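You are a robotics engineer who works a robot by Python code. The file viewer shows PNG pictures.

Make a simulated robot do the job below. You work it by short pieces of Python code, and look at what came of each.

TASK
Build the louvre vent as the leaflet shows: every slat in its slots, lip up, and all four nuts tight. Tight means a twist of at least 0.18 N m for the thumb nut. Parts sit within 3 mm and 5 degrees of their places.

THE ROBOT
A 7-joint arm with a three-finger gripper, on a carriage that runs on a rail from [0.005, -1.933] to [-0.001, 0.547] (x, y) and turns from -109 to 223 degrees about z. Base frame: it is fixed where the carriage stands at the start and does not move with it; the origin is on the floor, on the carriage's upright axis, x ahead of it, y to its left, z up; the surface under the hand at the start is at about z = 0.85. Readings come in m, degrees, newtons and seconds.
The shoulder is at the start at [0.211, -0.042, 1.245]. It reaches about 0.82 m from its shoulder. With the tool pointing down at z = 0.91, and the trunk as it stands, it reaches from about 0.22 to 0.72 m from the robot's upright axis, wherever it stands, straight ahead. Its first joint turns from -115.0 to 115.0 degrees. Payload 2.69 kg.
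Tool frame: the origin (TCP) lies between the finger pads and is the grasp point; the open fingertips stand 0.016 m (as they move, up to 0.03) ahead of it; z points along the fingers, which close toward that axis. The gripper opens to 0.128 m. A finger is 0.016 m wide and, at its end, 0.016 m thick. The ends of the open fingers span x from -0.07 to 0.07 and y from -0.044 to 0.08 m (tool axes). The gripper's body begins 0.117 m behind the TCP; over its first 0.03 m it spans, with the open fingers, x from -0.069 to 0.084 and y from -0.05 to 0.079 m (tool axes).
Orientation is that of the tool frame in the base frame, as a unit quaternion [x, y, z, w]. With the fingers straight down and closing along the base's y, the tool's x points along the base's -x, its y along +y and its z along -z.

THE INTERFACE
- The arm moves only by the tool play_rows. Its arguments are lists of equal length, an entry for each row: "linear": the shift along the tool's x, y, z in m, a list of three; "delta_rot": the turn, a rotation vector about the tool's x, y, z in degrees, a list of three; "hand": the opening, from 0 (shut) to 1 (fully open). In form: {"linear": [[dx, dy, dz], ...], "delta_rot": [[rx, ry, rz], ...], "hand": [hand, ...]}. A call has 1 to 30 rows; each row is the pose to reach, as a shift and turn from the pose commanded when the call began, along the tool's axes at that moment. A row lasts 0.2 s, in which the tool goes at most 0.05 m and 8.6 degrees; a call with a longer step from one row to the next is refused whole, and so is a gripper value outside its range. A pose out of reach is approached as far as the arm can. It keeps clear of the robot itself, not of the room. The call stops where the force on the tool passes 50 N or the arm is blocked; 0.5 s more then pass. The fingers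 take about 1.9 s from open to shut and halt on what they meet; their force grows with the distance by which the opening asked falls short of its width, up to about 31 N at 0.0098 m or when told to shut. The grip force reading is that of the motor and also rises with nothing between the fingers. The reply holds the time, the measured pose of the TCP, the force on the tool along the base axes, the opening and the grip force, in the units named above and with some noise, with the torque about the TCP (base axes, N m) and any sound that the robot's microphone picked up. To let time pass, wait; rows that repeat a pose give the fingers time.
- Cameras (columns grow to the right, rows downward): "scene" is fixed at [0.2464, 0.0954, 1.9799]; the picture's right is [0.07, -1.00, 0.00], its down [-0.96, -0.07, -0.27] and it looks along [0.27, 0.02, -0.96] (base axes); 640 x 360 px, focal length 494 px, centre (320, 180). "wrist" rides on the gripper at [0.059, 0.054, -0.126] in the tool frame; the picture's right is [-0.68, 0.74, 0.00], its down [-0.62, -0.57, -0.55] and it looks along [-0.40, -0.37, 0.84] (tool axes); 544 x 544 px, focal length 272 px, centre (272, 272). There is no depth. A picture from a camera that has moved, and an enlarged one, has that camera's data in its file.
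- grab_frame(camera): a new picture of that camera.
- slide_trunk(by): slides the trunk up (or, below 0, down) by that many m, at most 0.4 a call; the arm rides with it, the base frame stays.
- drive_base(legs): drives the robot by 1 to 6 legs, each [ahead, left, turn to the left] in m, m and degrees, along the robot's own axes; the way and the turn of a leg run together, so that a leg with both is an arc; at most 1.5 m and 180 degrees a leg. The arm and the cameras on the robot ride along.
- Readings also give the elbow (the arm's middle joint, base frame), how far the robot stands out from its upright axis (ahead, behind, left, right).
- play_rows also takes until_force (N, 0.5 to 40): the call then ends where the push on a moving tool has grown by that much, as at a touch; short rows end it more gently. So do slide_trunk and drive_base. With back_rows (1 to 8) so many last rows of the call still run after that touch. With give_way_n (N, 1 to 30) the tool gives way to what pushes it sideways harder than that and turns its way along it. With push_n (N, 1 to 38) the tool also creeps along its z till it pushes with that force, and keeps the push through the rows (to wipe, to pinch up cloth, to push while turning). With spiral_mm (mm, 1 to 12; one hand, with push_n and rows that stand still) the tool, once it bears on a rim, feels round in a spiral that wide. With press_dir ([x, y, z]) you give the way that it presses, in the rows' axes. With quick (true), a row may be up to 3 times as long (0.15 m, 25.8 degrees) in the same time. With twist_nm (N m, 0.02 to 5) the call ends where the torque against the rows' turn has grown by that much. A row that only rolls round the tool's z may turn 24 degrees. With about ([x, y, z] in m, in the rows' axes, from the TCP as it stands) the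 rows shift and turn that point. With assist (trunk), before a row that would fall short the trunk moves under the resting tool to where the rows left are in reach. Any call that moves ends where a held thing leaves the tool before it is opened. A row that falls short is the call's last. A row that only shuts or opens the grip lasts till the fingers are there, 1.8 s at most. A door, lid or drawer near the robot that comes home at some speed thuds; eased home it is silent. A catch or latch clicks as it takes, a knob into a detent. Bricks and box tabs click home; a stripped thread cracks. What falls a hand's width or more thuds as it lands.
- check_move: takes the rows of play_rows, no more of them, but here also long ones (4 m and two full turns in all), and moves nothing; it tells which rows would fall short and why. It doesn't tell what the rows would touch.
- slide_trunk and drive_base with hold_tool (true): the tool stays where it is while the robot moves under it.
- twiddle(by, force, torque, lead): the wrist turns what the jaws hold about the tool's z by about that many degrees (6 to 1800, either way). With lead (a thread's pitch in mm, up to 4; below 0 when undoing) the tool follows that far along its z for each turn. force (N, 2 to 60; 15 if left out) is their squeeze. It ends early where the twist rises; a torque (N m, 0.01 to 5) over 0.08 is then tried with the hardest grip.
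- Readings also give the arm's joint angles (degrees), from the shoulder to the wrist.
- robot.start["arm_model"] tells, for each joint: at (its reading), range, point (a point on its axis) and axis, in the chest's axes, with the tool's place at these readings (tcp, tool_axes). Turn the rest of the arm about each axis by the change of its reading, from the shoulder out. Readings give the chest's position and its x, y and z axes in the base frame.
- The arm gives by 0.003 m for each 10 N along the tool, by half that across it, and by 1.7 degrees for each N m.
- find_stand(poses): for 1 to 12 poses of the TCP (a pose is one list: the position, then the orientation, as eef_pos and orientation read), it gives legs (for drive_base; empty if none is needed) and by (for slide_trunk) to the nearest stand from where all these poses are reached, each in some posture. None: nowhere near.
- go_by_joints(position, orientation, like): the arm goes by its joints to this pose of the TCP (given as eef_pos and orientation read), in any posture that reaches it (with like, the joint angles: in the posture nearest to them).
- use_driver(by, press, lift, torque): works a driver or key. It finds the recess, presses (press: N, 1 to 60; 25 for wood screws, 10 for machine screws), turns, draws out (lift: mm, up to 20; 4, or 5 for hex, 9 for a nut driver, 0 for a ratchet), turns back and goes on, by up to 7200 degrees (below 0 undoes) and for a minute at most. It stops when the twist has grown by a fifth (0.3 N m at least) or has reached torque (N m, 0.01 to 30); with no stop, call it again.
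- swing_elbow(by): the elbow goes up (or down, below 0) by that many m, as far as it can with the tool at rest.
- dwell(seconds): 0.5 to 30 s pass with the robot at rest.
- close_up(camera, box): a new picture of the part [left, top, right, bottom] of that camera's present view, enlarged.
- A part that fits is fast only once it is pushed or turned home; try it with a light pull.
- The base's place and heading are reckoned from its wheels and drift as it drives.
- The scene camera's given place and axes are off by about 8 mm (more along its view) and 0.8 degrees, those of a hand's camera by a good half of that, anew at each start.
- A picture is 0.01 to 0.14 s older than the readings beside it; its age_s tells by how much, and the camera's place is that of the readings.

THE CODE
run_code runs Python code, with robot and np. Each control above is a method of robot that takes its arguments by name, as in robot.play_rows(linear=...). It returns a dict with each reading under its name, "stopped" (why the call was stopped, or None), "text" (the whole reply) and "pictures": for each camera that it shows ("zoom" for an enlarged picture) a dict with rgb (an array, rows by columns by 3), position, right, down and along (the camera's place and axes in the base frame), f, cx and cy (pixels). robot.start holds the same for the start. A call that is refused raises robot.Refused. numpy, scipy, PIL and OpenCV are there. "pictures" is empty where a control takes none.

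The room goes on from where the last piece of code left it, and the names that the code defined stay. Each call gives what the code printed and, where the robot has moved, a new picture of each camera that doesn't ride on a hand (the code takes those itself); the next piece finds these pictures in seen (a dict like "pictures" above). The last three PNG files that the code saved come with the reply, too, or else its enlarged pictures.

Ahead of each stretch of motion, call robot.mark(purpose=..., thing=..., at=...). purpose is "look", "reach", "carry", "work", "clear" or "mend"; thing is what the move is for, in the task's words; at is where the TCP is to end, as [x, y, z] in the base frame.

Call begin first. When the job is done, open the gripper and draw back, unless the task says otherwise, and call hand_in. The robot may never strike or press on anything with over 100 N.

Request:
begin()

```text
The code runs in /workdir/runs/start0.
time_s: 0.0
eef_pos: [0.5429, -0.1512, 1.1889]
orientation: [0.0, 1.0, 0.001, 0.001]
ft_force: [0.0, -0.1, -0.7]
wrist_torque: [-0.02, -0.01, -0.01]
grip_width: 0.128
grasp_force: 0.2
joint angles: [15.5, 2.7, 17.7, 95.4, -22.4, 79.1, -40.7]
elbow: [0.3271, -0.0787, 1.529]
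trunk travel left (down, up): [-0.882, 0.108]
robot x, y, heading: [0.0046, -0.0016, 0.1]
stands out: [0.623, 0.219, 0.757, 2.143]
chest position: [-0.0003, -0.0012, 1.2642]
chest axes: [[1.0, 0.0, 0.0], [0.0, 1.0, 0.0], [0.0, 0.0, 1.0]]
at 0 s; pictures: scene
```

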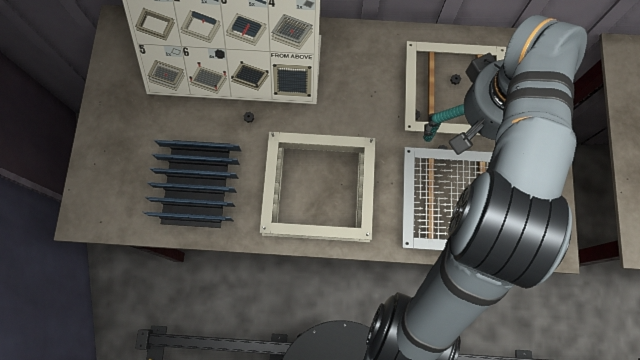

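```python
from PIL import Image
import os
print(os.getcwd())
print(robot.start.keys())
print(robot.start['arm_model'])
def save(p,name):
    Image.fromarray(np.asarray(p['rgb']).astype('uint8')).save(name)
r=robot.close_up(camera='scene',box=[120,0,230,62]); print(r['text']); save(r['pictures']['zoom'],'a.png')
r=robot.close_up(camera='scene',box=[215,0,325,62]); save(r['pictures']['zoom'],'b.png')
r=robot.close_up(camera='scene',box=[130,40,330,112]); save(r['pictures']['zoom'],'c.png')
```

```text
/workdir/runs/start0
dict_keys(['stopped', 'text', 'time_s', 'eef_pos', 'orientation', 'ft_force', 'wrist_torque', 'grip_width', 'grasp_force', 'joint angles', 'elbow', 'trunk travel left (down, up)', 'robot x, y, heading', 'stands out', 'chest position', 'chest axes', 'pictures', 'arm_model'])
{'at': [15.5, 2.73, 17.71, 95.38, -22.43, 79.08, -40.67], 'range': [[-112.0, 112.0], [-135.0, 135.0], [-18.0, 155.0], [2.0, 147.0], [-164.0, 164.0], [-164.0, 164.0], [-172.0, 172.0]], 'point': [[0.06, 0.0, -0.1], [0.2113, -0.0419, -0.02], [0.2113, -0.0419, 0.0], [0.3261, -0.0797, 0.2629], [0.4043, -0.1055, 0.266], [0.5428, -0.1511, 0.2038], [0.5428, -0.1511, 0.1338]], 'axis': [[0.0, 0.0, -1.0], [0.0, 0.0, -1.0], [0.3128, 0.9498, 0.0], [0.3128, 0.9498, 0.0], [0.8737, -0.2878, -0.3921], [0.5643, 0.6568, -0.5001], [0.0001, 0.0, -1.0]], 'slides': [False, False, False, False, False, False, False], 'tcp': [0.5428, -0.1511, -0.0762], 'tool_axes': [[-1.0, 0.0, -0.0001], [0.0, 1.0, 0.0], [0.0001, 0.0, -1.0]]}
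5.81 times; it has an f, cx and cy of its own
at 0 s; pictures: a.png, b.png, c.png
```

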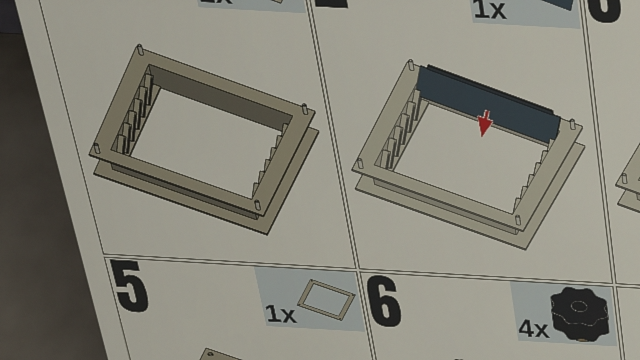

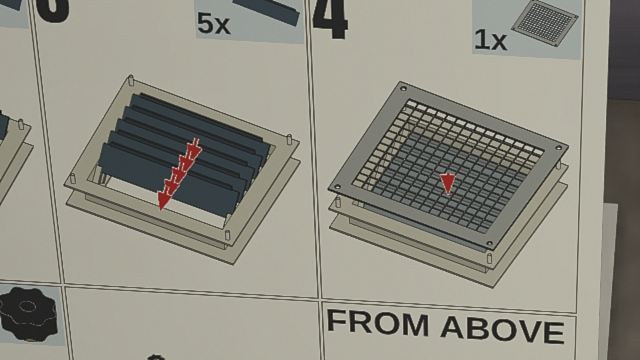

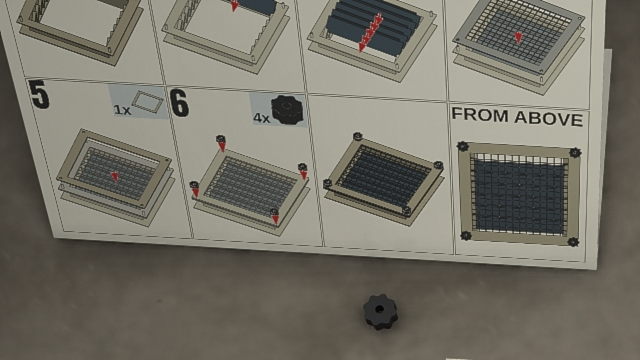

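```python
def cu(box,name,cam='scene'):
    r=robot.close_up(camera=cam,box=box); p=r['pictures']['zoom']; save(p,name); return p
z1=cu([125,130,255,235],'a.png')
z2=cu([250,122,390,250],'b.png')
z3=cu([390,30,540,150],'c.png')
for z in (z1,z2,z3): print({k:v for k,v in z.items() if k!='rgb'}, z['rgb'].shape)
print({k:v for k,v in robot.start['pictures']['scene'].items() if k!='rgb'})
```

```text
{'position': array([0.2464, 0.0954, 1.9799]), 'right': array([ 0.0723, -0.9974,  0.    ]), 'down': array([-0.961 , -0.0697, -0.2675]), 'along': array([ 0.2668,  0.0194, -0.9636]), 'f': 1695.6, 'cx': 765.7, 'cy': 171.4, 'age_s': 0.076} (360, 640, 3)
{'position': array([0.2464, 0.0954, 1.9799]), 'right': array([ 0.0723, -0.9974,  0.    ]), 'down': array([-0.961 , -0.0697, -0.2675]), 'along': array([ 0.2668,  0.0194, -0.9636]), 'f': 1390.9, 'cx': 320.0, 'cy': 163.1, 'age_s': 0.076} (360, 640, 3)
{'position': array([0.2464, 0.0954, 1.9799]), 'right': array([ 0.0723, -0.9974,  0.    ]), 'down': array([-0.961 , -0.0697, -0.2675]), 'along': array([ 0.2668,  0.0194, -0.9636]), 'f': 1483.6, 'cx': -115.0, 'cy': 450.0, 'age_s': 0.076} (360, 640, 3)
{'position': array([0.2464, 0.0954, 1.9799]), 'right': array([ 0.0723, -0.9974,  0.    ]), 'down': array([-0.961 , -0.0697, -0.2675]), 'along': array([ 0.2668,  0.0194, -0.9636]), 'f': 494.5, 'cx': 320.0, 'cy': 180.0, 'age_s': 0.076}
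at 0 s; pictures: a.png, b.png, c.png
```

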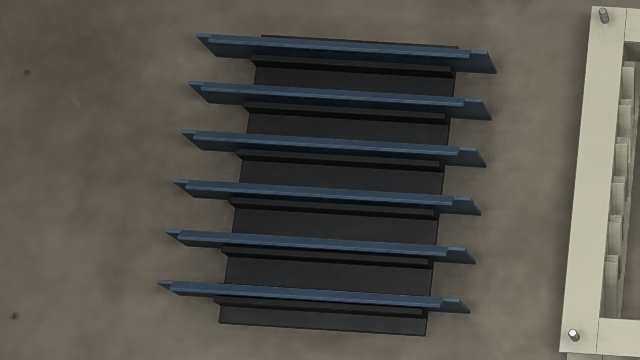

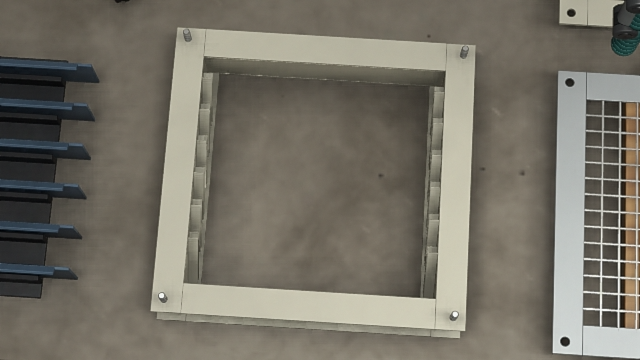

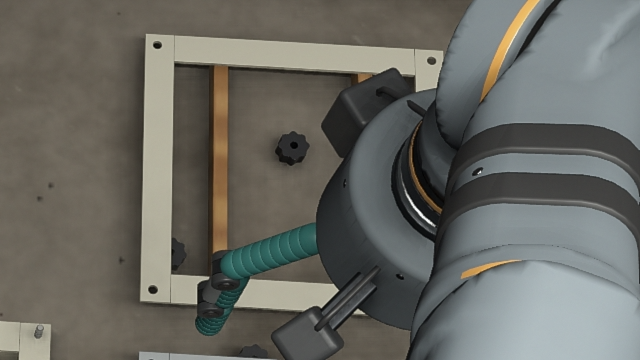

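```python
r=robot.grab_frame(camera='wrist'); w0=r['pictures']['wrist']; save(w0,'a.png'); print({k:v for k,v in w0.items() if k!='rgb'})
cu([175,0,235,45],'b.png')
cu([262,55,322,100],'c.png')
```

```text
{'position': array([ 0.4827, -0.0974,  1.315 ]), 'right': array([6.772e-01, 7.357e-01, 4.000e-04]), 'down': array([ 0.6152, -0.5666,  0.5481]), 'along': array([ 0.4034, -0.3711, -0.8364]), 'f': 271.6, 'cx': 272.0, 'cy': 272.0, 'age_s': 0.04}
at 0 s; pictures: a.png, b.png, c.png
```

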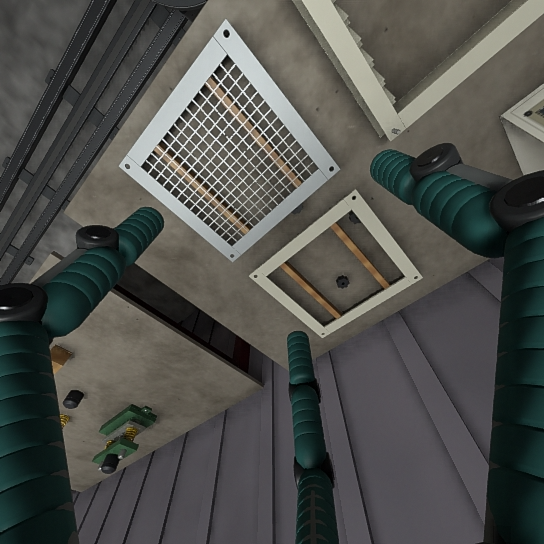

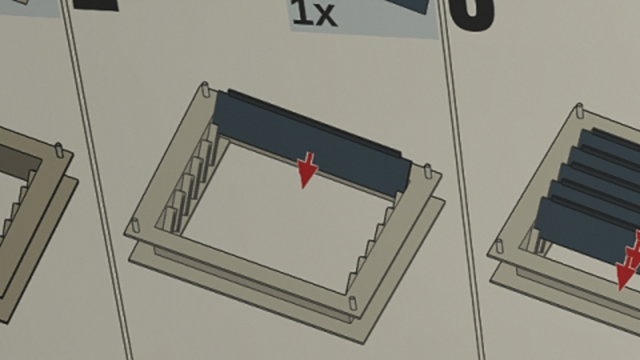

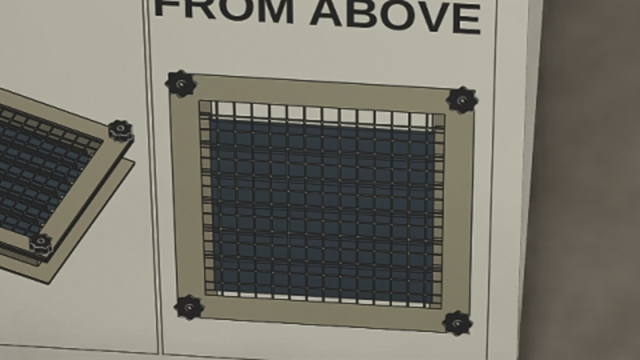

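```python
cu([255,135,315,195],'a.png')
cu([335,140,395,200],'b.png')
cu([195,135,255,190],'c.png')
```

```text
at 0 s; pictures: a.png, b.png, c.png
```

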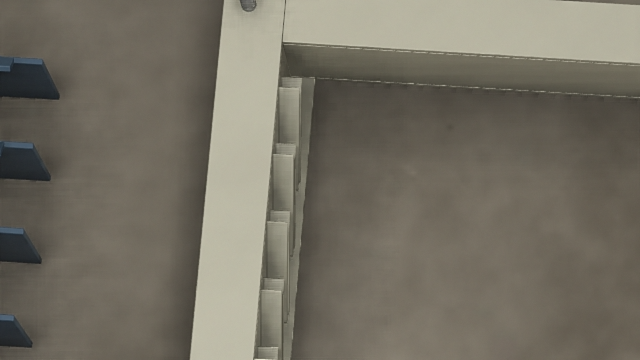

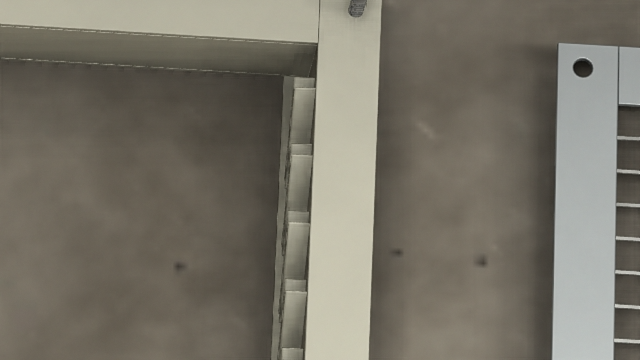

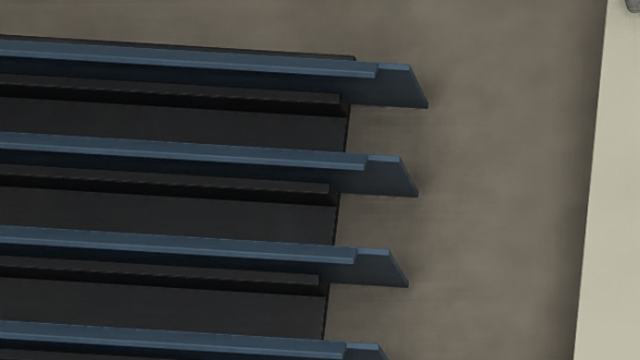

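```python
cu([290,0,430,140],'a.png','wrist')
cu([128,0,188,45],'b.png')
cu([135,135,195,190],'c.png')
```

```text
at 0 s; pictures: a.png, b.png, c.png
```

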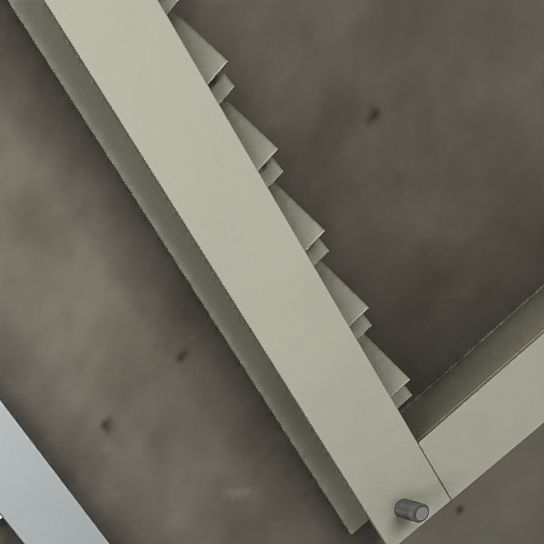

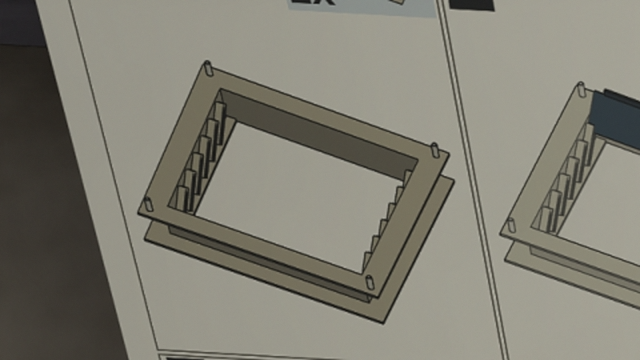

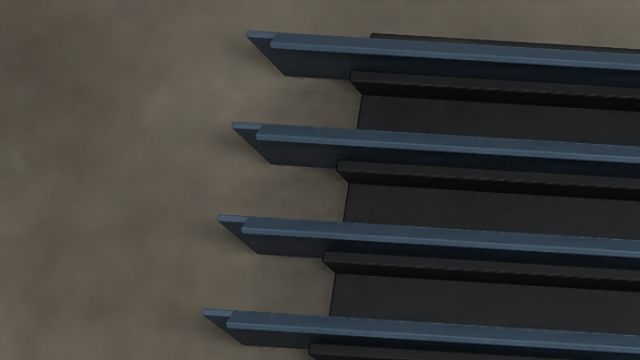

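```python
import cv2
from scipy.spatial.transform import Rotation as Rot
from scipy.optimize import least_squares
np.set_printoptions(precision=4,suppress=True,linewidth=150)
def camR(p): return np.array([p['right'],p['down'],p['along']],float)
def proj(p,X):
    X=np.atleast_2d(np.array(X,float)); c=(X-np.array(p['position']))@camR(p).T
    return np.c_[p['cx']+p['f']*c[:,0]/c[:,2],p['cy']+p['f']*c[:,1]/c[:,2]]
def ray(p,u,v):
    d=np.array([(u-p['cx'])/p['f'],(v-p['cy'])/p['f'],1])@camR(p); return d/np.linalg.norm(d)
def onz(p,u,v,z):
    d=ray(p,u,v); o=np.array(p['position']); return o+d*(z-o[2])/d[2]
def tri(obs):
    A=np.zeros((3,3));b=np.zeros(3)
    for p,u,v in obs:
        d=ray(p,u,v);M=np.eye(3)-np.outer(d,d);A+=M;b+=M@np.array(p['position'])
    X=np.linalg.solve(A,b)
    return X,[np.linalg.norm(np.cross(X-np.array(p['position']),ray(p,u,v))) for p,u,v in obs]
def mosaic(cam,box,S=6):
    base=robot.grab_frame(camera=cam)['pictures'][cam]
    H,W=base['rgb'].shape[:2]
    tw,th=W/S,H/S
    l,t,rr,b=box
    out=np.zeros((int((b-t)*S),int((rr-l)*S),3),np.float32); wt=np.zeros(out.shape[:2],np.float32)
    m=dict(base); m['f']=base['f']*S; m['cx']=(base['cx']-l)*S; m['cy']=(base['cy']-t)*S
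    nx=max(1,int(np.ceil((rr-l-4)/(tw-4)))); ny=max(1,int(np.ceil((b-t-4)/(th-4))))
    for x0 in np.linspace(l,max(l,rr-tw),nx):
        for y0 in np.linspace(t,max(t,b-th),ny):
            x0=min(x0,W-tw); y0=min(y0,H-th)
            z=robot.close_up(camera=cam,box=[float(x0),float(y0),float(x0+tw),float(y0+th)])['pictures']['zoom']
            s=m['f']/z['f']
            M=np.array([[s,0,m['cx']-s*z['cx']+0.5*s-0.5],[0,s,m['cy']-s*z['cy']+0.5*s-0.5]])
            im=cv2.warpAffine(z['rgb'].astype(np.float32),M,out.shape[1::-1],borderMode=cv2.BORDER_REPLICATE)
            k=cv2.warpAffine(np.ones(z['rgb'].shape[:2],np.float32),M,out.shape[1::-1])>0.99
            out+=im*k[...,None]; wt+=k
    m['rgb']=np.clip(out/np.maximum(wt,1e-6)[...,None],0,255).astype('uint8')
    return m
def crop(p,box,name=None,s=1,gamma=1.0,pts=None,lines=None,grid=None):
    l,t,rr,b=[int(v) for v in box]; H,W=p['rgb'].shape[:2]
    l=max(l,0);t=max(t,0);rr=min(rr,W);b=min(b,H)
    im=p['rgb'][t:b,l:rr]
    im=cv2.resize(im,None,fx=s,fy=s,interpolation=cv2.INTER_CUBIC)
    im=(255*(im/255.)**gamma).astype('uint8')
    q=dict(p); q['f']=p['f']*s; q['cx']=(p['cx']-l)*s; q['cy']=(p['cy']-t)*s; q['rgb']=im
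    if name:
        im=im.copy()
        if pts is not None:
            for u,v in proj(q,pts): cv2.circle(im,(int(round((u-.5)*16)),int(round((v-.5)*16))),32,(255,0,0),1,cv2.LINE_AA,4)
        if lines is not None:
            for L in lines:
                uv=proj(q,L); cv2.polylines(im,[np.round((uv-.5)*16).astype(np.int32)],False,(255,40,40),1,cv2.LINE_AA,4)
        Image.fromarray(im).save(name)
    return q
S0=mosaic('scene',[130,30,520,260])
print(S0['rgb'].shape)
cF=crop(S0,[750,570,1520,1310],'a.png',1.3,0.9)
cR=crop(S0,[40,620,720,1220],'b.png',1.5,0.65)
W0=mosaic('wrist',[100,0,544,360],4)
crop(W0,[0,0,1776,1440],'c.png',0.7,0.8);
```

```text
(1380, 2340, 3)
at 0 s; pictures: a.png, b.png, c.png
```

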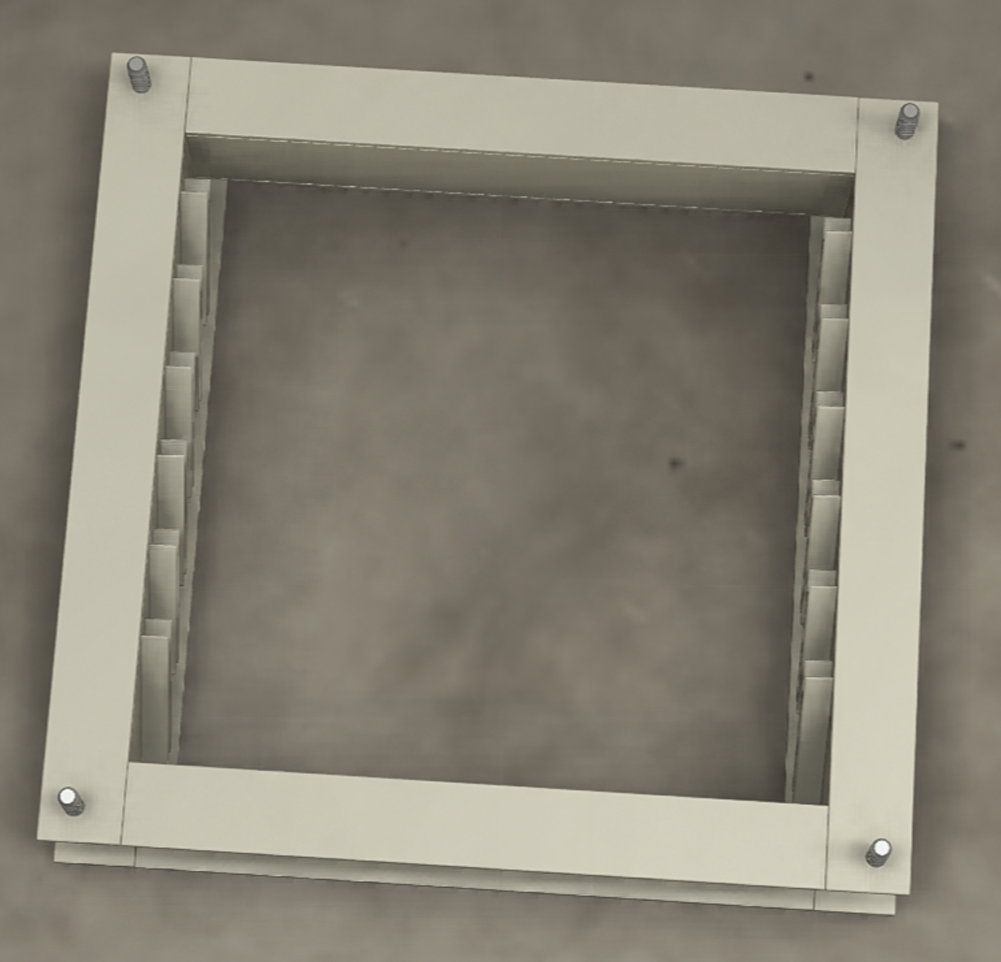

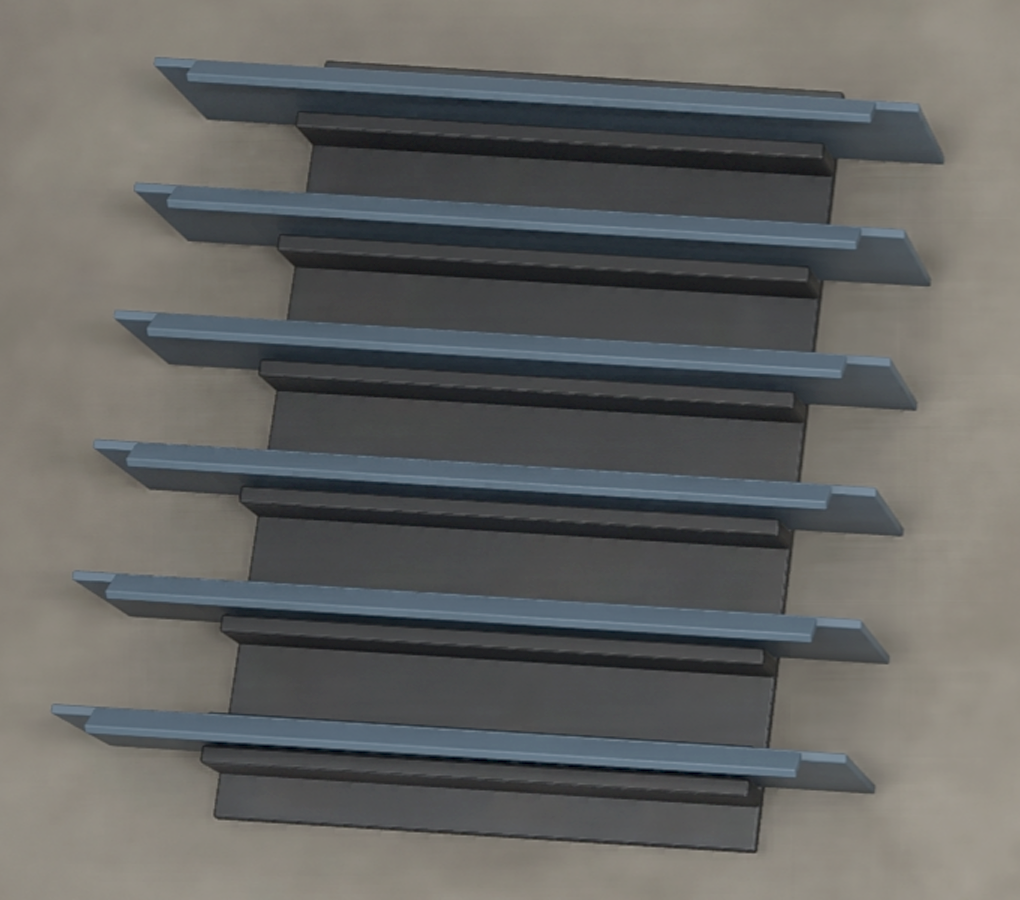

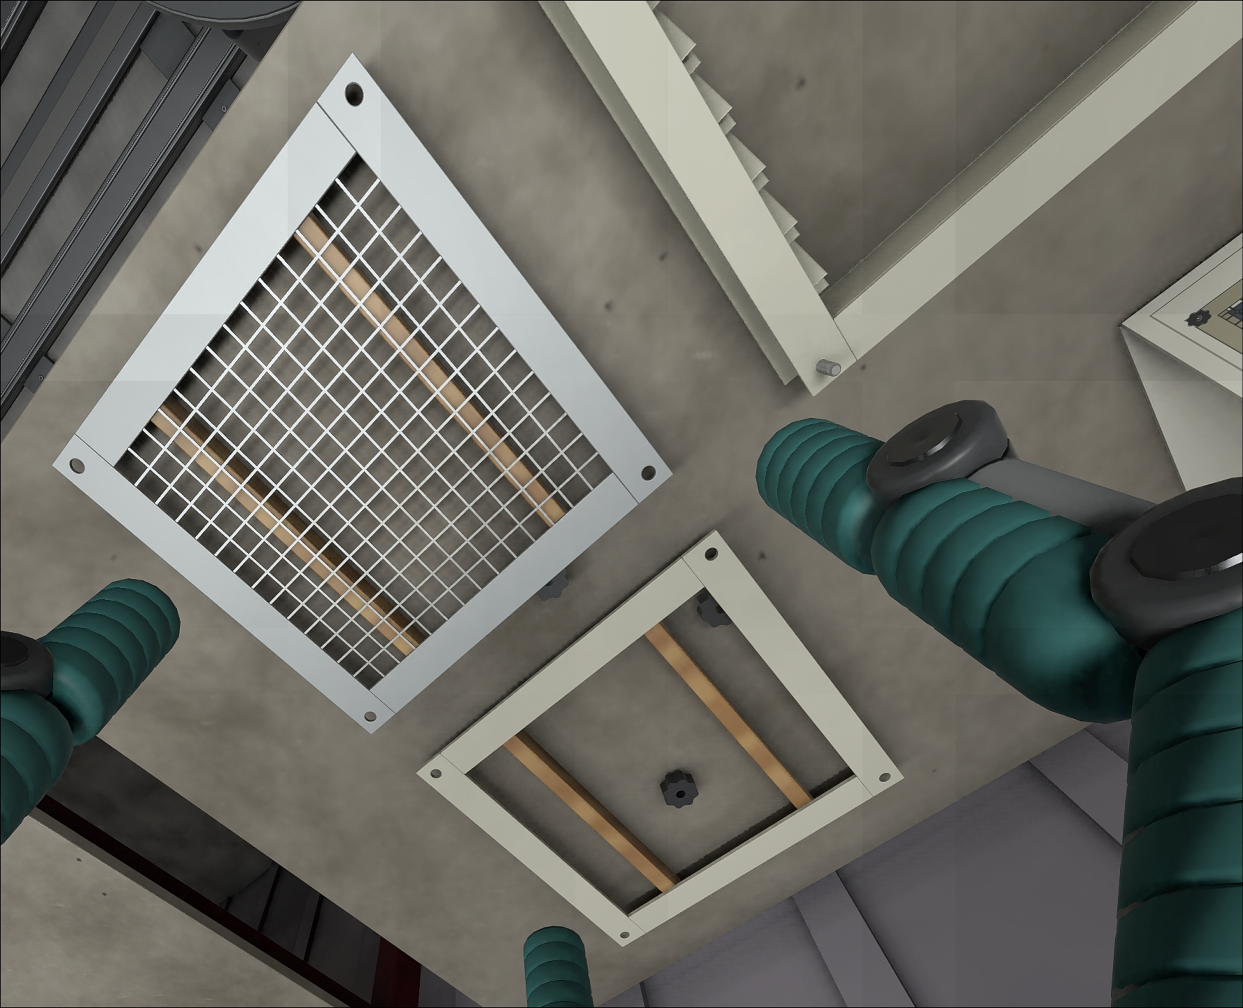

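```python
cW=crop(W0,[0,0,1776,1440],None,0.7,0.8)
cM=crop(S0,[1500,0,2340,1380],'a.png',0.9,0.8)
cRib=crop(W0,[860,0,1260,600],'b.png',2,0.8)
print(tri([(cF,909,110),(cW,834,369)]))
print(tri([(cF,938,102),(cW,813,396)]))
print(tri([(cF,859,98),(cW,857,360)]))
print(tri([(cF,856,173),(cW,820,295)]))
print(tri([(cF,809,77),(cW,863,367)]))
print(tri([(cF,958,445),(cW,663,256)]))
print(tri([(cF,675,464),(cW,800,82)]))
```

```text
(array([0.6456, 0.0038, 0.889 ]), [np.float64(0.010138598795323507), np.float64(0.010138598795323398)])
(array([ 0.6565, -0.0064,  0.8692]), [np.float64(0.009887413636780596), np.float64(0.009887413636780558)])
(array([0.6549, 0.0181, 0.8733]), [np.float64(0.009548083378354928), np.float64(0.009548083378354848)])
(array([0.6163, 0.0163, 0.895 ]), [np.float64(0.016186455376206856), np.float64(0.016186455376206717)])
(array([0.6784, 0.0311, 0.8257]), [np.float64(0.009935059319105832), np.float64(0.009935059319105762)])
(array([ 0.5512, -0.0231,  0.861 ]), [np.float64(0.01099814214217942), np.float64(0.010998142142179375)])
(array([0.5405, 0.0622, 0.8538]), [np.float64(0.011078363197965006), np.float64(0.011078363197964874)])
at 0 s; pictures: a.png, b.png
```

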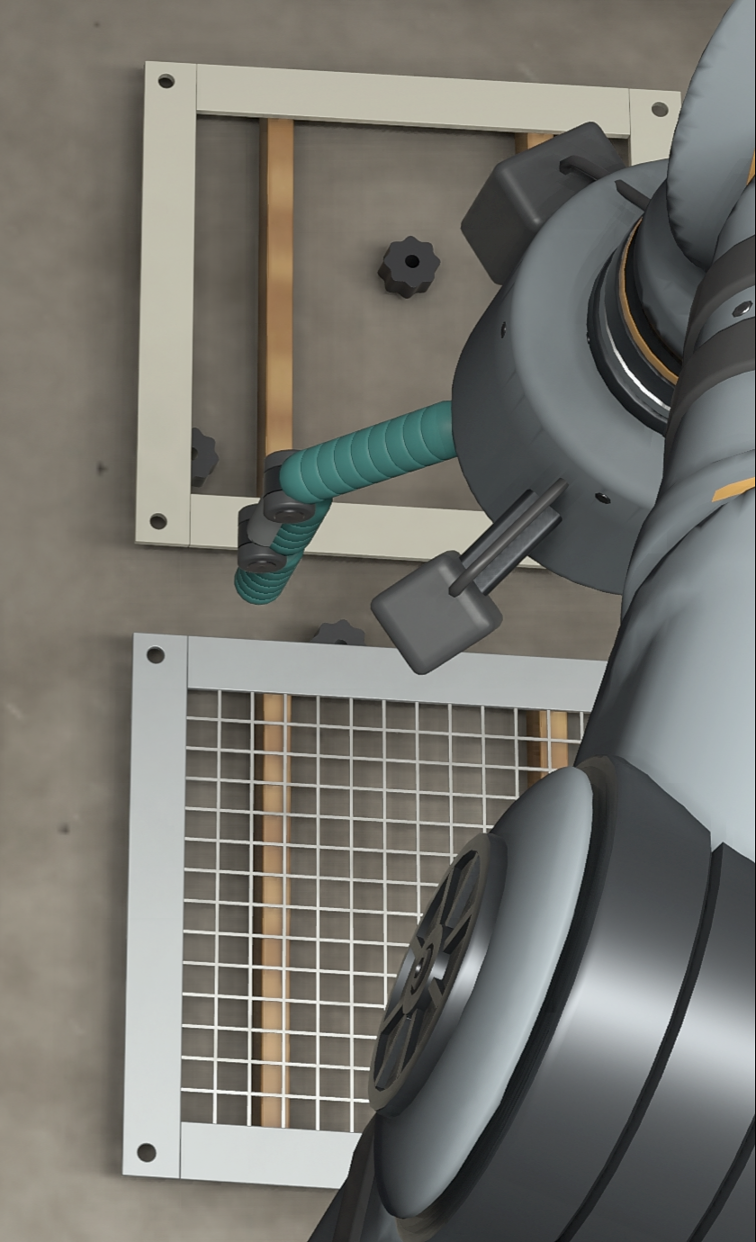

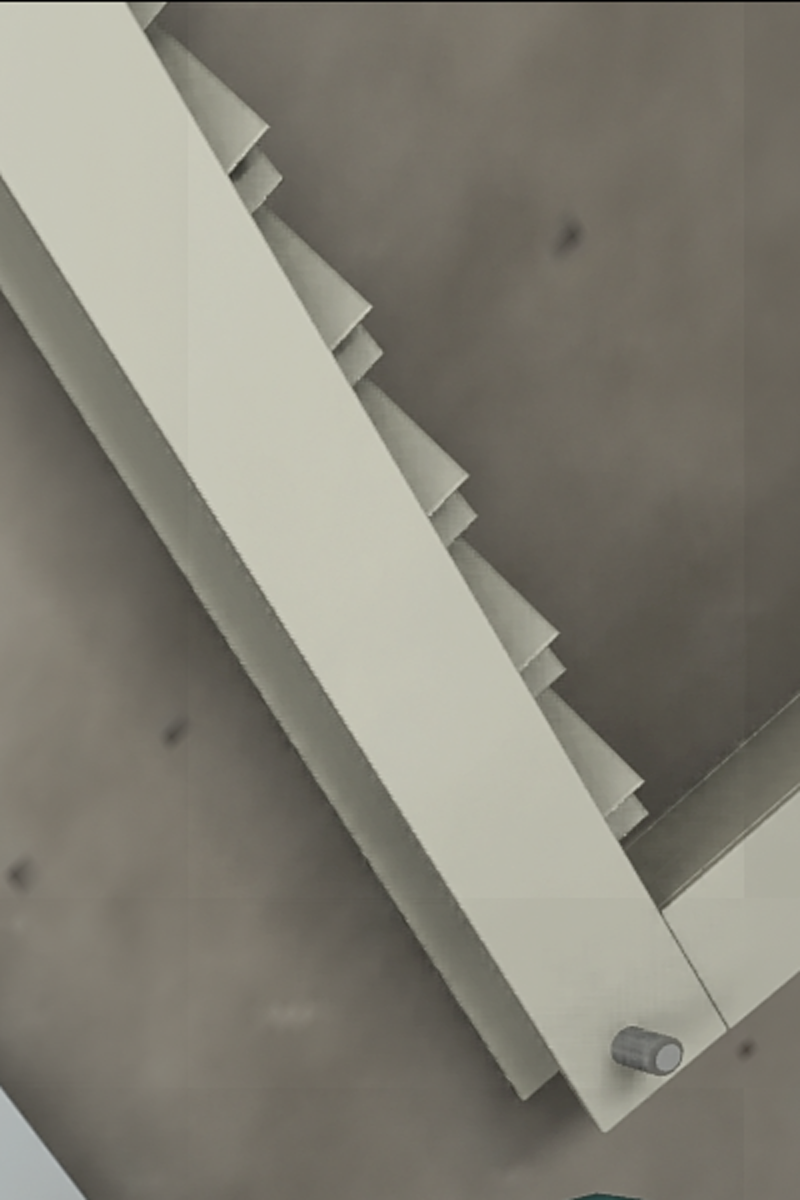

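```python
for n,(u,v) in dict(cFL=(166,81),cFR=(659,109),cNL=(158,521),mFL=(155,655),mNL=(146,1152),nut1=(411,262),nut2=(188,453),nut3=(342,645)).items():
    print(n,onz(cM,u,v,0.87))
for n,(u,v) in dict(mFL=(648,472),mNL=(354,94),mNR=(77,466),mFR=(370,716),cNL=(711,553),cFL=(884,777),cFR=(624,935),cNR=(436,773),nut1=(681,794)).items():
    print('w',n,onz(cW,u,v,0.87))
for n,(u,v) in dict(FL=(112,53),FR=(938,102),NR=(910,894),NL=(37,839),iFL=(186,133),iFR=(856,173),iNR=(828,805),iNL=(129,762)).items():
    print('f',n,onz(cF,u,v,0.895))
for n,(u,v) in dict(s1L=(155,58),s1R=(919,103),s6L=(52,705),s6R=(846,755)).items(): print(n,onz(cR,u,v,0.90))
for n,(u,v) in dict(s1L=(207,119),s1R=(943,163),s6R=(875,792)).items(): print('b',n,onz(cR,u,v,0.855))
print(onz(robot.start['pictures']['scene'],249,117,0.865))
AM=robot.start['arm_model']
def fk(q,chest=None):
    Rm=np.eye(3);t=np.zeros(3);pts=[]
    for i in range(7):
        a=np.array(AM['axis'][i]);a=a/np.linalg.norm(a);p=np.array(AM['point'][i])
        pts.append(Rm@p+t)
        Ri=Rot.from_rotvec(a*np.radians(q[i]-AM['at'][i])).as_matrix()
        t=Rm@(p-Ri@p)+t; Rm=Rm@Ri
    return Rm@np.array(AM['tcp'])+t, Rm@np.array(AM['tool_axes']).T, np.array(pts)
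for e in [2,10,20,30,40,60]:
    q=np.array(AM['at']);q[3]=e;P=fk(q)[2];print(e,np.linalg.norm(P[5]-P[2]))
```

```text
cFL [ 0.9224 -0.0848  0.87  ]
cFR [ 0.9244 -0.3139  0.87  ]
cNL [ 0.7022 -0.0864  0.87  ]
mFL [ 0.6392 -0.0866  0.87  ]
mNL [ 0.4204 -0.0882  0.87  ]
nut1 [ 0.8375 -0.1988  0.87  ]
nut2 [ 0.7358 -0.099   0.87  ]
nut3 [ 0.6498 -0.1683  0.87  ]
w mFL [ 0.6178 -0.095   0.87  ]
w mNL [ 0.3982 -0.0964  0.87  ]
w mNR [ 0.3996 -0.3273  0.87  ]
w mFR [ 0.6194 -0.3252  0.87  ]
w cNL [ 0.6807 -0.0946  0.87  ]
w cFL [ 0.9002 -0.0938  0.87  ]
w cFR [ 0.9021 -0.3242  0.87  ]
w cNR [ 0.6826 -0.3251  0.87  ]
w nut1 [ 0.8151 -0.2082  0.87  ]
f FL [0.655  0.2439 0.895 ]
f FR [ 0.6573 -0.0039  0.895 ]
f NR [ 0.4191 -0.0061  0.895 ]
f NL [0.4168 0.2414 0.895 ]
f iFL [0.6312 0.2194 0.895 ]
f iFR [0.6331 0.0194 0.895 ]
f iNR [0.4428 0.0182 0.895 ]
f iNL [0.4407 0.2176 0.895 ]
s1L [0.6141 0.5083 0.9   ]
s1R [0.6161 0.3106 0.9   ]
s6L [0.4438 0.5062 0.9   ]
s6R [0.4455 0.3087 0.9   ]
b s1L [0.6133 0.5088 0.855 ]
b s1R [0.6151 0.3112 0.855 ]
b s6R [0.4448 0.309  0.855 ]
[0.7008 0.3011 0.865 ]
2 0.5214146581409262
10 0.5244325331339303
20 0.5246491163959518
30 0.5209147165715545
40 0.51325866724846
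60 0.4864531156873827
at 0 s; pictures: none, as the robot has not moved
```

```python
for a,b in [((269,127),(160,28)),((372,307),(266,210)),((468,476),(368,382)),((559,634),(462,543)),((644,782),(551,694))]:
    n=np.cross(ray(cRib,*a),ray(cRib,*b)); 
    print(np.degrees(np.arctan2(-n[2],n[0]))%180)
c1=crop(S0,[820,680,960,1000],'a.png',4,0.9)
c2=crop(S0,[820,930,960,1250],'b.png',4,0.9)
c3=crop(S0,[1320,930,1460,1250],'c.png',4,0.9)
```

```text
43.24419240613932
42.39475414526771
42.55812686083155
41.280995569449914
40.59317232811003
at 0 s; pictures: a.png, b.png, c.png
```

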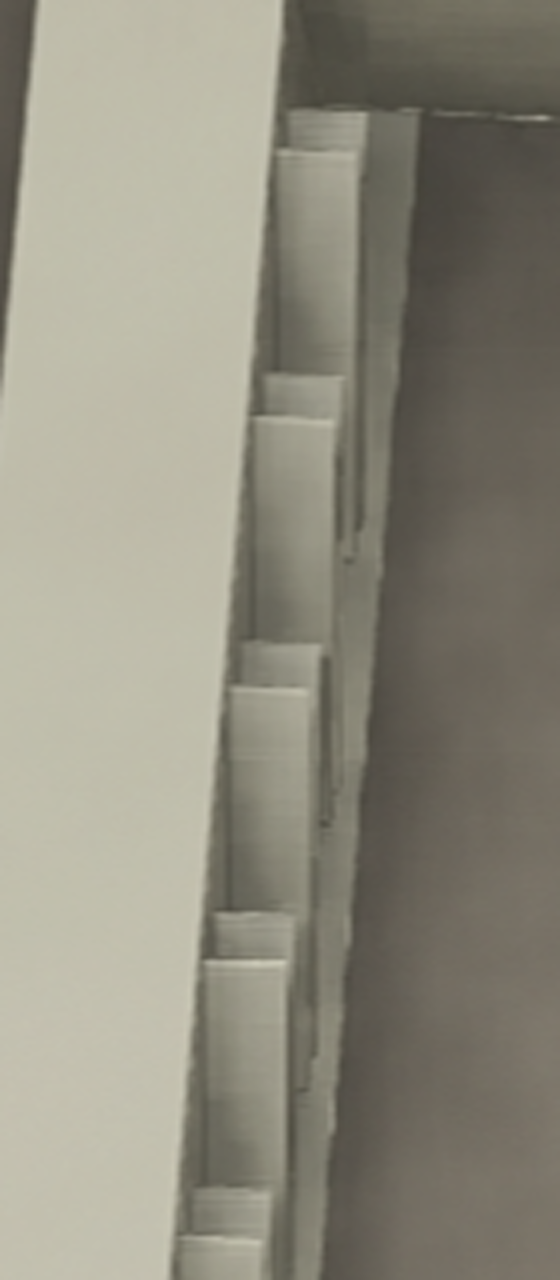

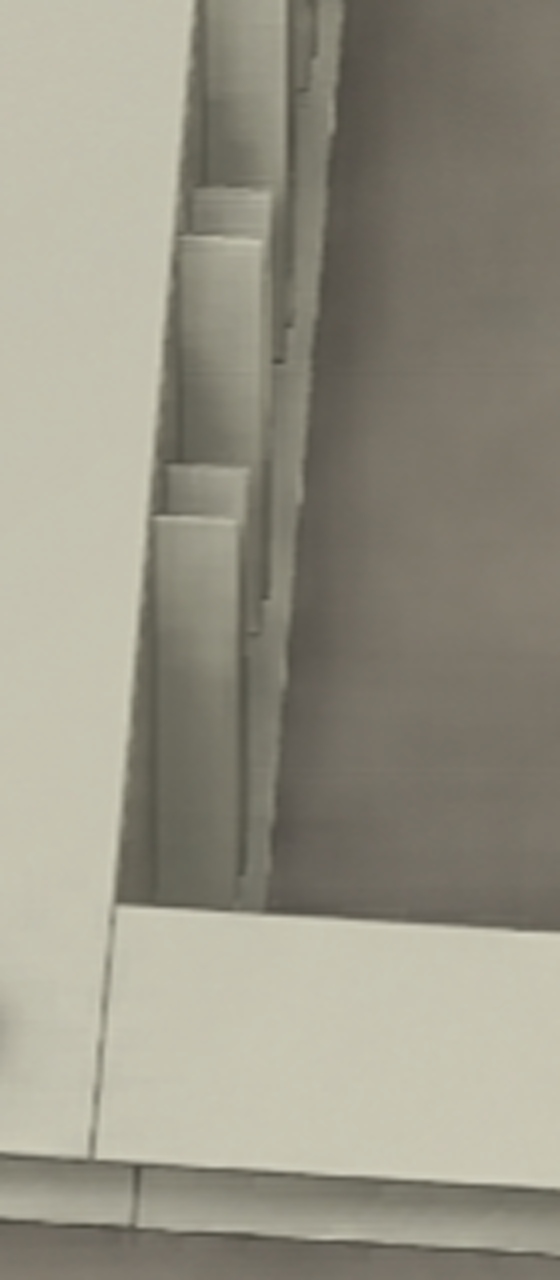

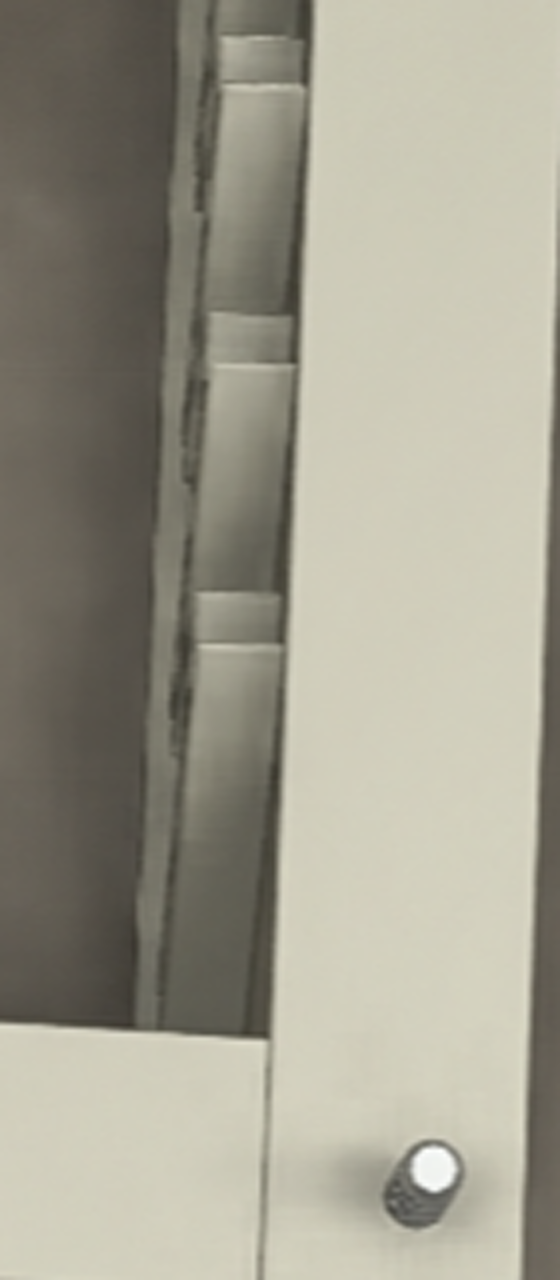

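```python
from scipy.spatial.transform import Slerp
from scipy.interpolate import CubicSpline, PchipInterpolator
ST={'r':robot.start,'hand':1.0}
def pose(r=None):
    r=r or ST['r']; return np.array(r['eef_pos'],float), Rot.from_quat(r['orientation'])
R0=Rot.from_matrix(np.diag([-1.,1,-1]))
def ori(yaw=0,pitch=0,roll=0):
    # yaw about base z from start attitude; pitch>0: fingers point forward (+x); roll>0: fingers point toward +y
    return Rot.from_euler('x',roll,degrees=True)*Rot.from_euler('y',-pitch,degrees=True)*Rot.from_euler('z',yaw,degrees=True)*R0
def rows_for(P,Rs,H,base=None):
    p0,r0=base or pose()
    return dict(linear=[[float(v) for v in r0.inv().apply(np.array(p)-p0)] for p in P],
                delta_rot=[[float(v) for v in (r0.inv()*r).as_rotvec(degrees=True)] for r in Rs],
                hand=[float(h) for h in H])
def show(r):
    p,R=pose(r)
    print('t',r.get('time_s'),'pos',p,'z',R.as_matrix()[:,2],'F',r.get('ft_force'),'T',r.get('wrist_torque'),'w',r.get('grip_width'),'gf',r.get('grasp_force'),'q',r.get('joint angles'),'STOP:' if r.get('stopped') else '',r.get('stopped') or '')
    ex=[l for l in r['text'].split('\n') if l.split(':')[0] not in ('time_s','eef_pos','orientation','ft_force','wrist_torque','grip_width','grasp_force','joint angles','elbow','trunk travel left (down, up)','robot x, y, heading','stands out','chest position','chest axes')]
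    if any(l.strip() for l in ex): print('   ',' | '.join(ex))
def plan(way,hand=None,v=0.04,w=7.0,nmin=2,hspan=(0,1),ease=True):
    p0,r0=pose()
    Ps=[p0]+[np.array(a[0],float) for a in way]; Rs=[r0]
    for a in way: Rs.append(a[1] if a[1] is not None else Rs[-1])
    d=[max(np.linalg.norm(Ps[i+1]-Ps[i])/v,np.degrees((Rs[i].inv()*Rs[i+1]).magnitude())/w,1e-3) for i in range(len(way))]
    s=np.r_[0,np.cumsum(d)]
    fP=PchipInterpolator(s,np.array(Ps)) if len(way)>1 else (lambda t: Ps[0]+np.outer(t/s[-1],Ps[1]-Ps[0]))
    sl=Slerp(s,Rot.concatenate(Rs))
    n=max(nmin,int(np.ceil(s[-1]))+(1 if ease else 0))
    while True:
        if ease and n>=3:
            wt=np.ones(n); wt[0]=wt[-1]=0.5
            if n>=8: wt[0]=wt[-1]=0.35; wt[1]=wt[-2]=0.75
        else: wt=np.ones(n)
        u=np.cumsum(wt)/wt.sum(); t=np.clip(u*s[-1],0,s[-1])
        P=fP(t); R=sl(t)
        st=np.linalg.norm(np.diff(np.vstack([p0,P]),axis=0),axis=1).max()
        Ra=Rot.concatenate([r0,R]); sa=np.degrees((Ra[:-1].inv()*Ra[1:]).magnitude()).max()
        if st<=min(0.049,v*1.25) and sa<=min(8.4,w*1.2): break
        n+=1
    h0=ST['hand']; h1=h0 if hand is None else hand
    H=h0+(h1-h0)*np.clip((np.arange(1,n+1)/n-hspan[0])/(hspan[1]-hspan[0]),0,1)
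    return P,[R[i] for i in range(n)],H
def go(way,hand=None,v=0.04,w=7.0,nmin=2,hspan=(0,1),ease=True,quiet=False,**kw):
    P,R,H=plan(way,hand,v,w,nmin,hspan,ease)
    assert len(P)<=30,len(P)
    r=robot.play_rows(**rows_for(P,R,H),**kw); ST['r']=r; ST['hand']=float(H[-1])
    if not quiet: show(r)
    return r
def chk(way):
    r=robot.check_move(**rows_for([a[0] for a in way],[a[1] for a in way],[ST['hand']]*len(way))); print(r['text']); return r
V={}
def snap(name,S=0,box=None):
    r=robot.grab_frame(camera='wrist'); p=r['pictures']['wrist']
    if S: p=mosaic('wrist',box or [0,0,544,544],S)
    p=dict(p); p['tool']=pose(); p['gw']=ST['r']['grip_width']; V[name]=p; return p
print(robot.start['orientation'],robot.start['eef_pos'])
V['w0']=dict(mosaic('wrist',[0,0,544,544],3),tool=pose(),gw=0.128)
for pit in (-15,-20,-25):
    print(pit); chk([([0.41,0.40,0.93],ori(90,22)),([0.5,0.25,1.0],ori(90,0)),([0.635,0.11,0.935],ori(90,pit))])
```

```text
[0.0, 1.0, 0.001, 0.001] [0.5429, -0.1512, 1.1889]
-15
every row is in reach
-20
every row is in reach
-25
would fall short: row 3 (row 3: the arm can't take that pose from this posture; short by 0.022 m and 3.0 degrees; no clear posture reaches the last pose from here; it does with the tool turned by [0.0, -15.0, 0.0] degrees about the base axes; with assist the robot looks for a place from which the rows are in reach)
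at 0 s; pictures: scene, 065_zoom.png, 066_zoom.png, 067_zoom.png
```

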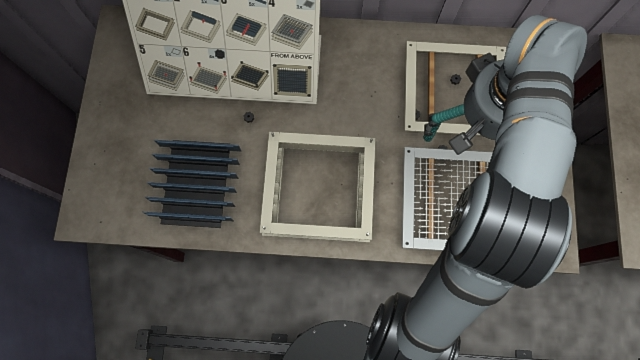

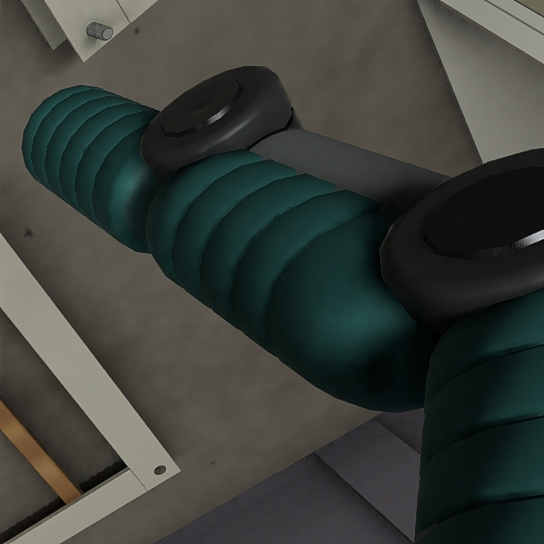

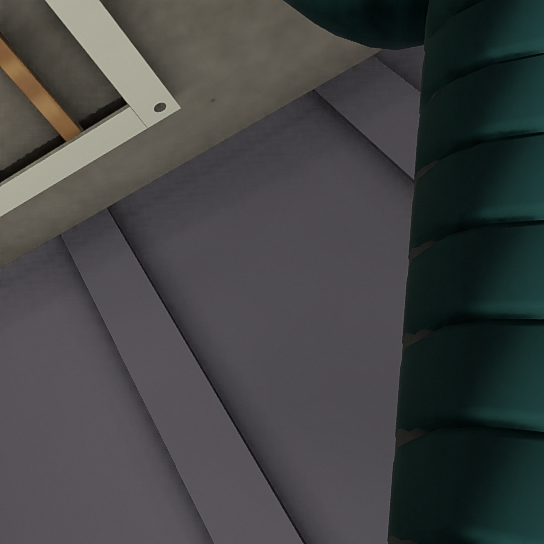

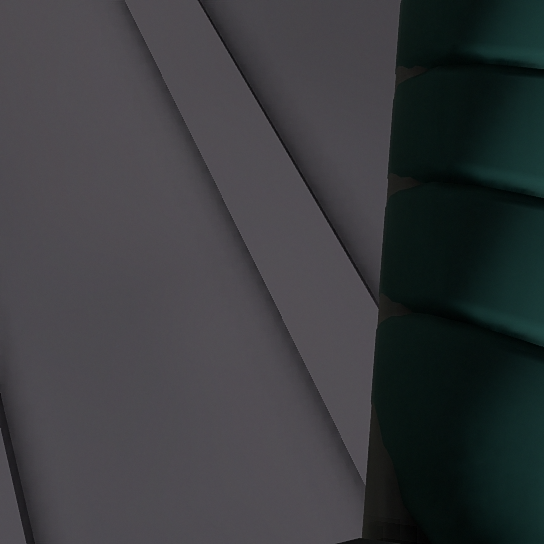

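```python
robot.mark(purpose='reach',thing='slat',at=[0.41,0.40,0.93])
r=go([([0.515,0.06,1.075],ori(45,3))],hand=0.55)
dwell0=None
p=snap('w1',3); save(crop(p,[0,0,1632,1632],None,0.7,0.85),'a.png')
print(r['text'])
```

```text
t 2.1 pos [0.5153 0.0598 1.0738] z [ 0.0494  0.001  -0.9988] F [-0.5, -0.1, -0.4] T [0.01, 0.03, -0.01] w 0.0711 gf 0.1 q [-1.2, -10.2, 19.2, 125.8, -10.7, 37.5, -42.5]  
    joints allow a turn about the tool's z of: [240.0, -140.0]
time_s: 2.1
eef_pos: [0.5153, 0.0598, 1.0738]
orientation: [-0.383, 0.923, -0.009, 0.023]
ft_force: [-0.5, -0.1, -0.4]
wrist_torque: [0.01, 0.03, -0.01]
grip_width: 0.0711
grasp_force: 0.1
joint angles: [-1.2, -10.2, 19.2, 125.8, -10.7, 37.5, -42.5]
elbow: [0.3416, 0.0274, 1.5263]
joints allow a turn about the tool's z of: [240.0, -140.0]
trunk travel left (down, up): [-0.882, 0.108]
robot x, y, heading: [0.0046, -0.0016, 0.1]
stands out: [0.58, 0.218, 0.757, 2.143]
chest position: [-0.0004, -0.0016, 1.2642]
chest axes: [[1.0, 0.0, 0.0001], [0.0, 1.0, 0.0003], [-0.0001, -0.0003, 1.0]]
at 2 s; pictures: scene, a.png
```

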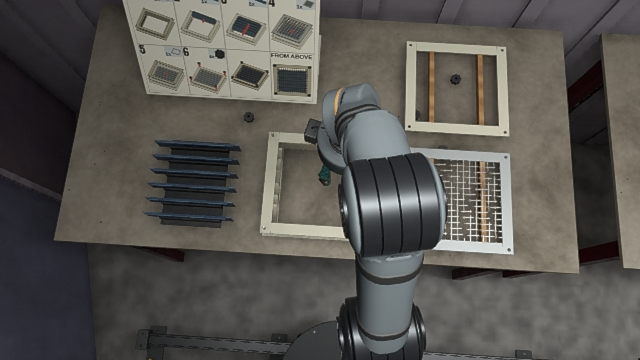

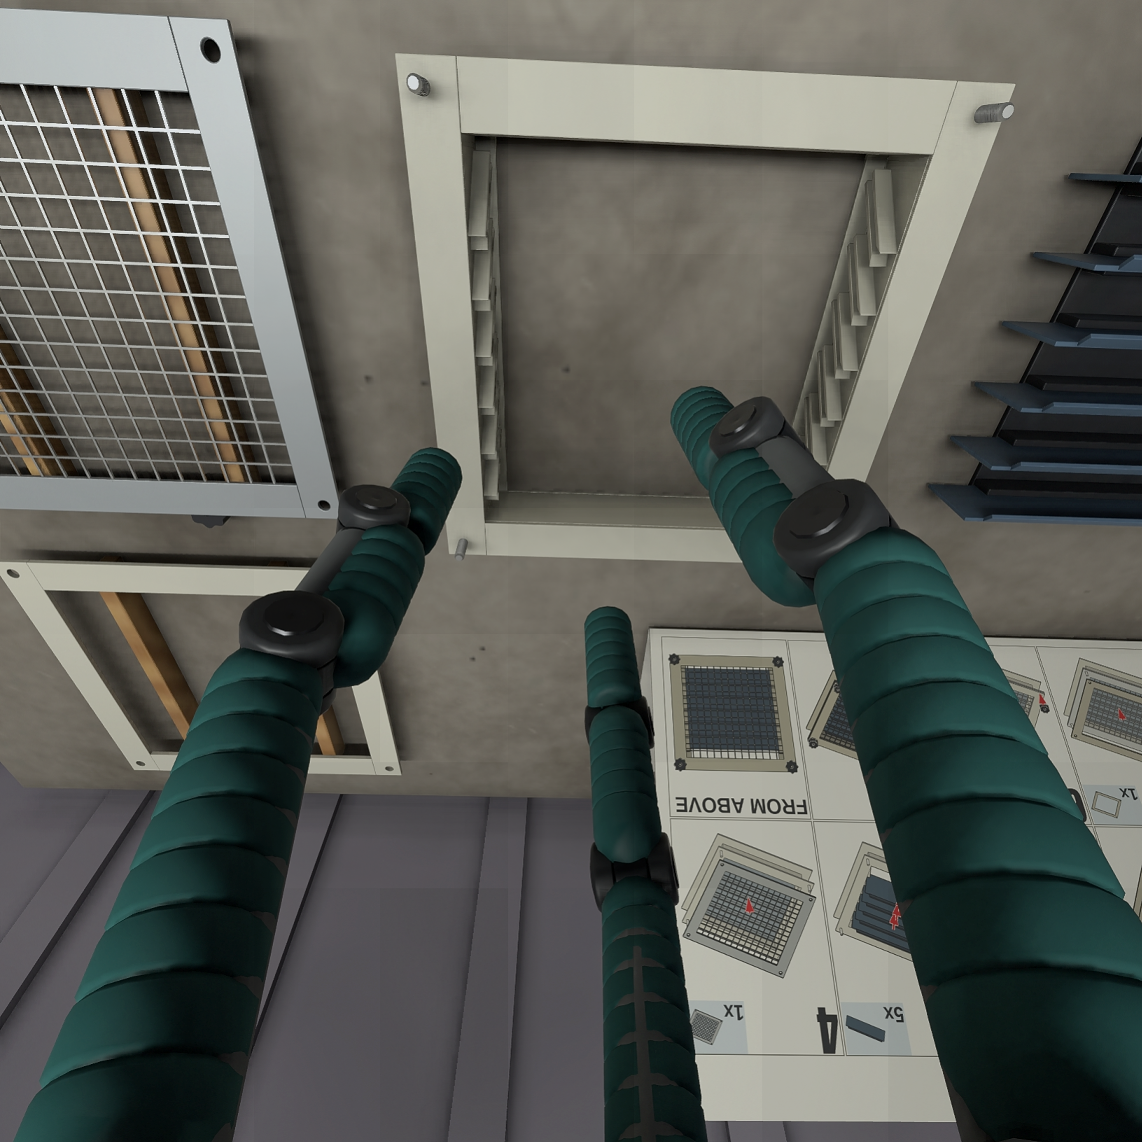

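```python
V['w1z']=dict(mosaic('wrist',[170,0,544,280],6),tool=pose())
a=crop(V['w1z'],[1200,380,1700,1400],'a.png',1.2,0.9)
b=crop(V['w1z'],[100,120,500,1650],'b.png',0.9,0.9)
S1=mosaic('scene',[395,30,530,265]); crop(S1,[0,0,810,1410],'c.png',0.9,0.8);
```

```text
at 2 s; pictures: a.png, b.png, c.png
```

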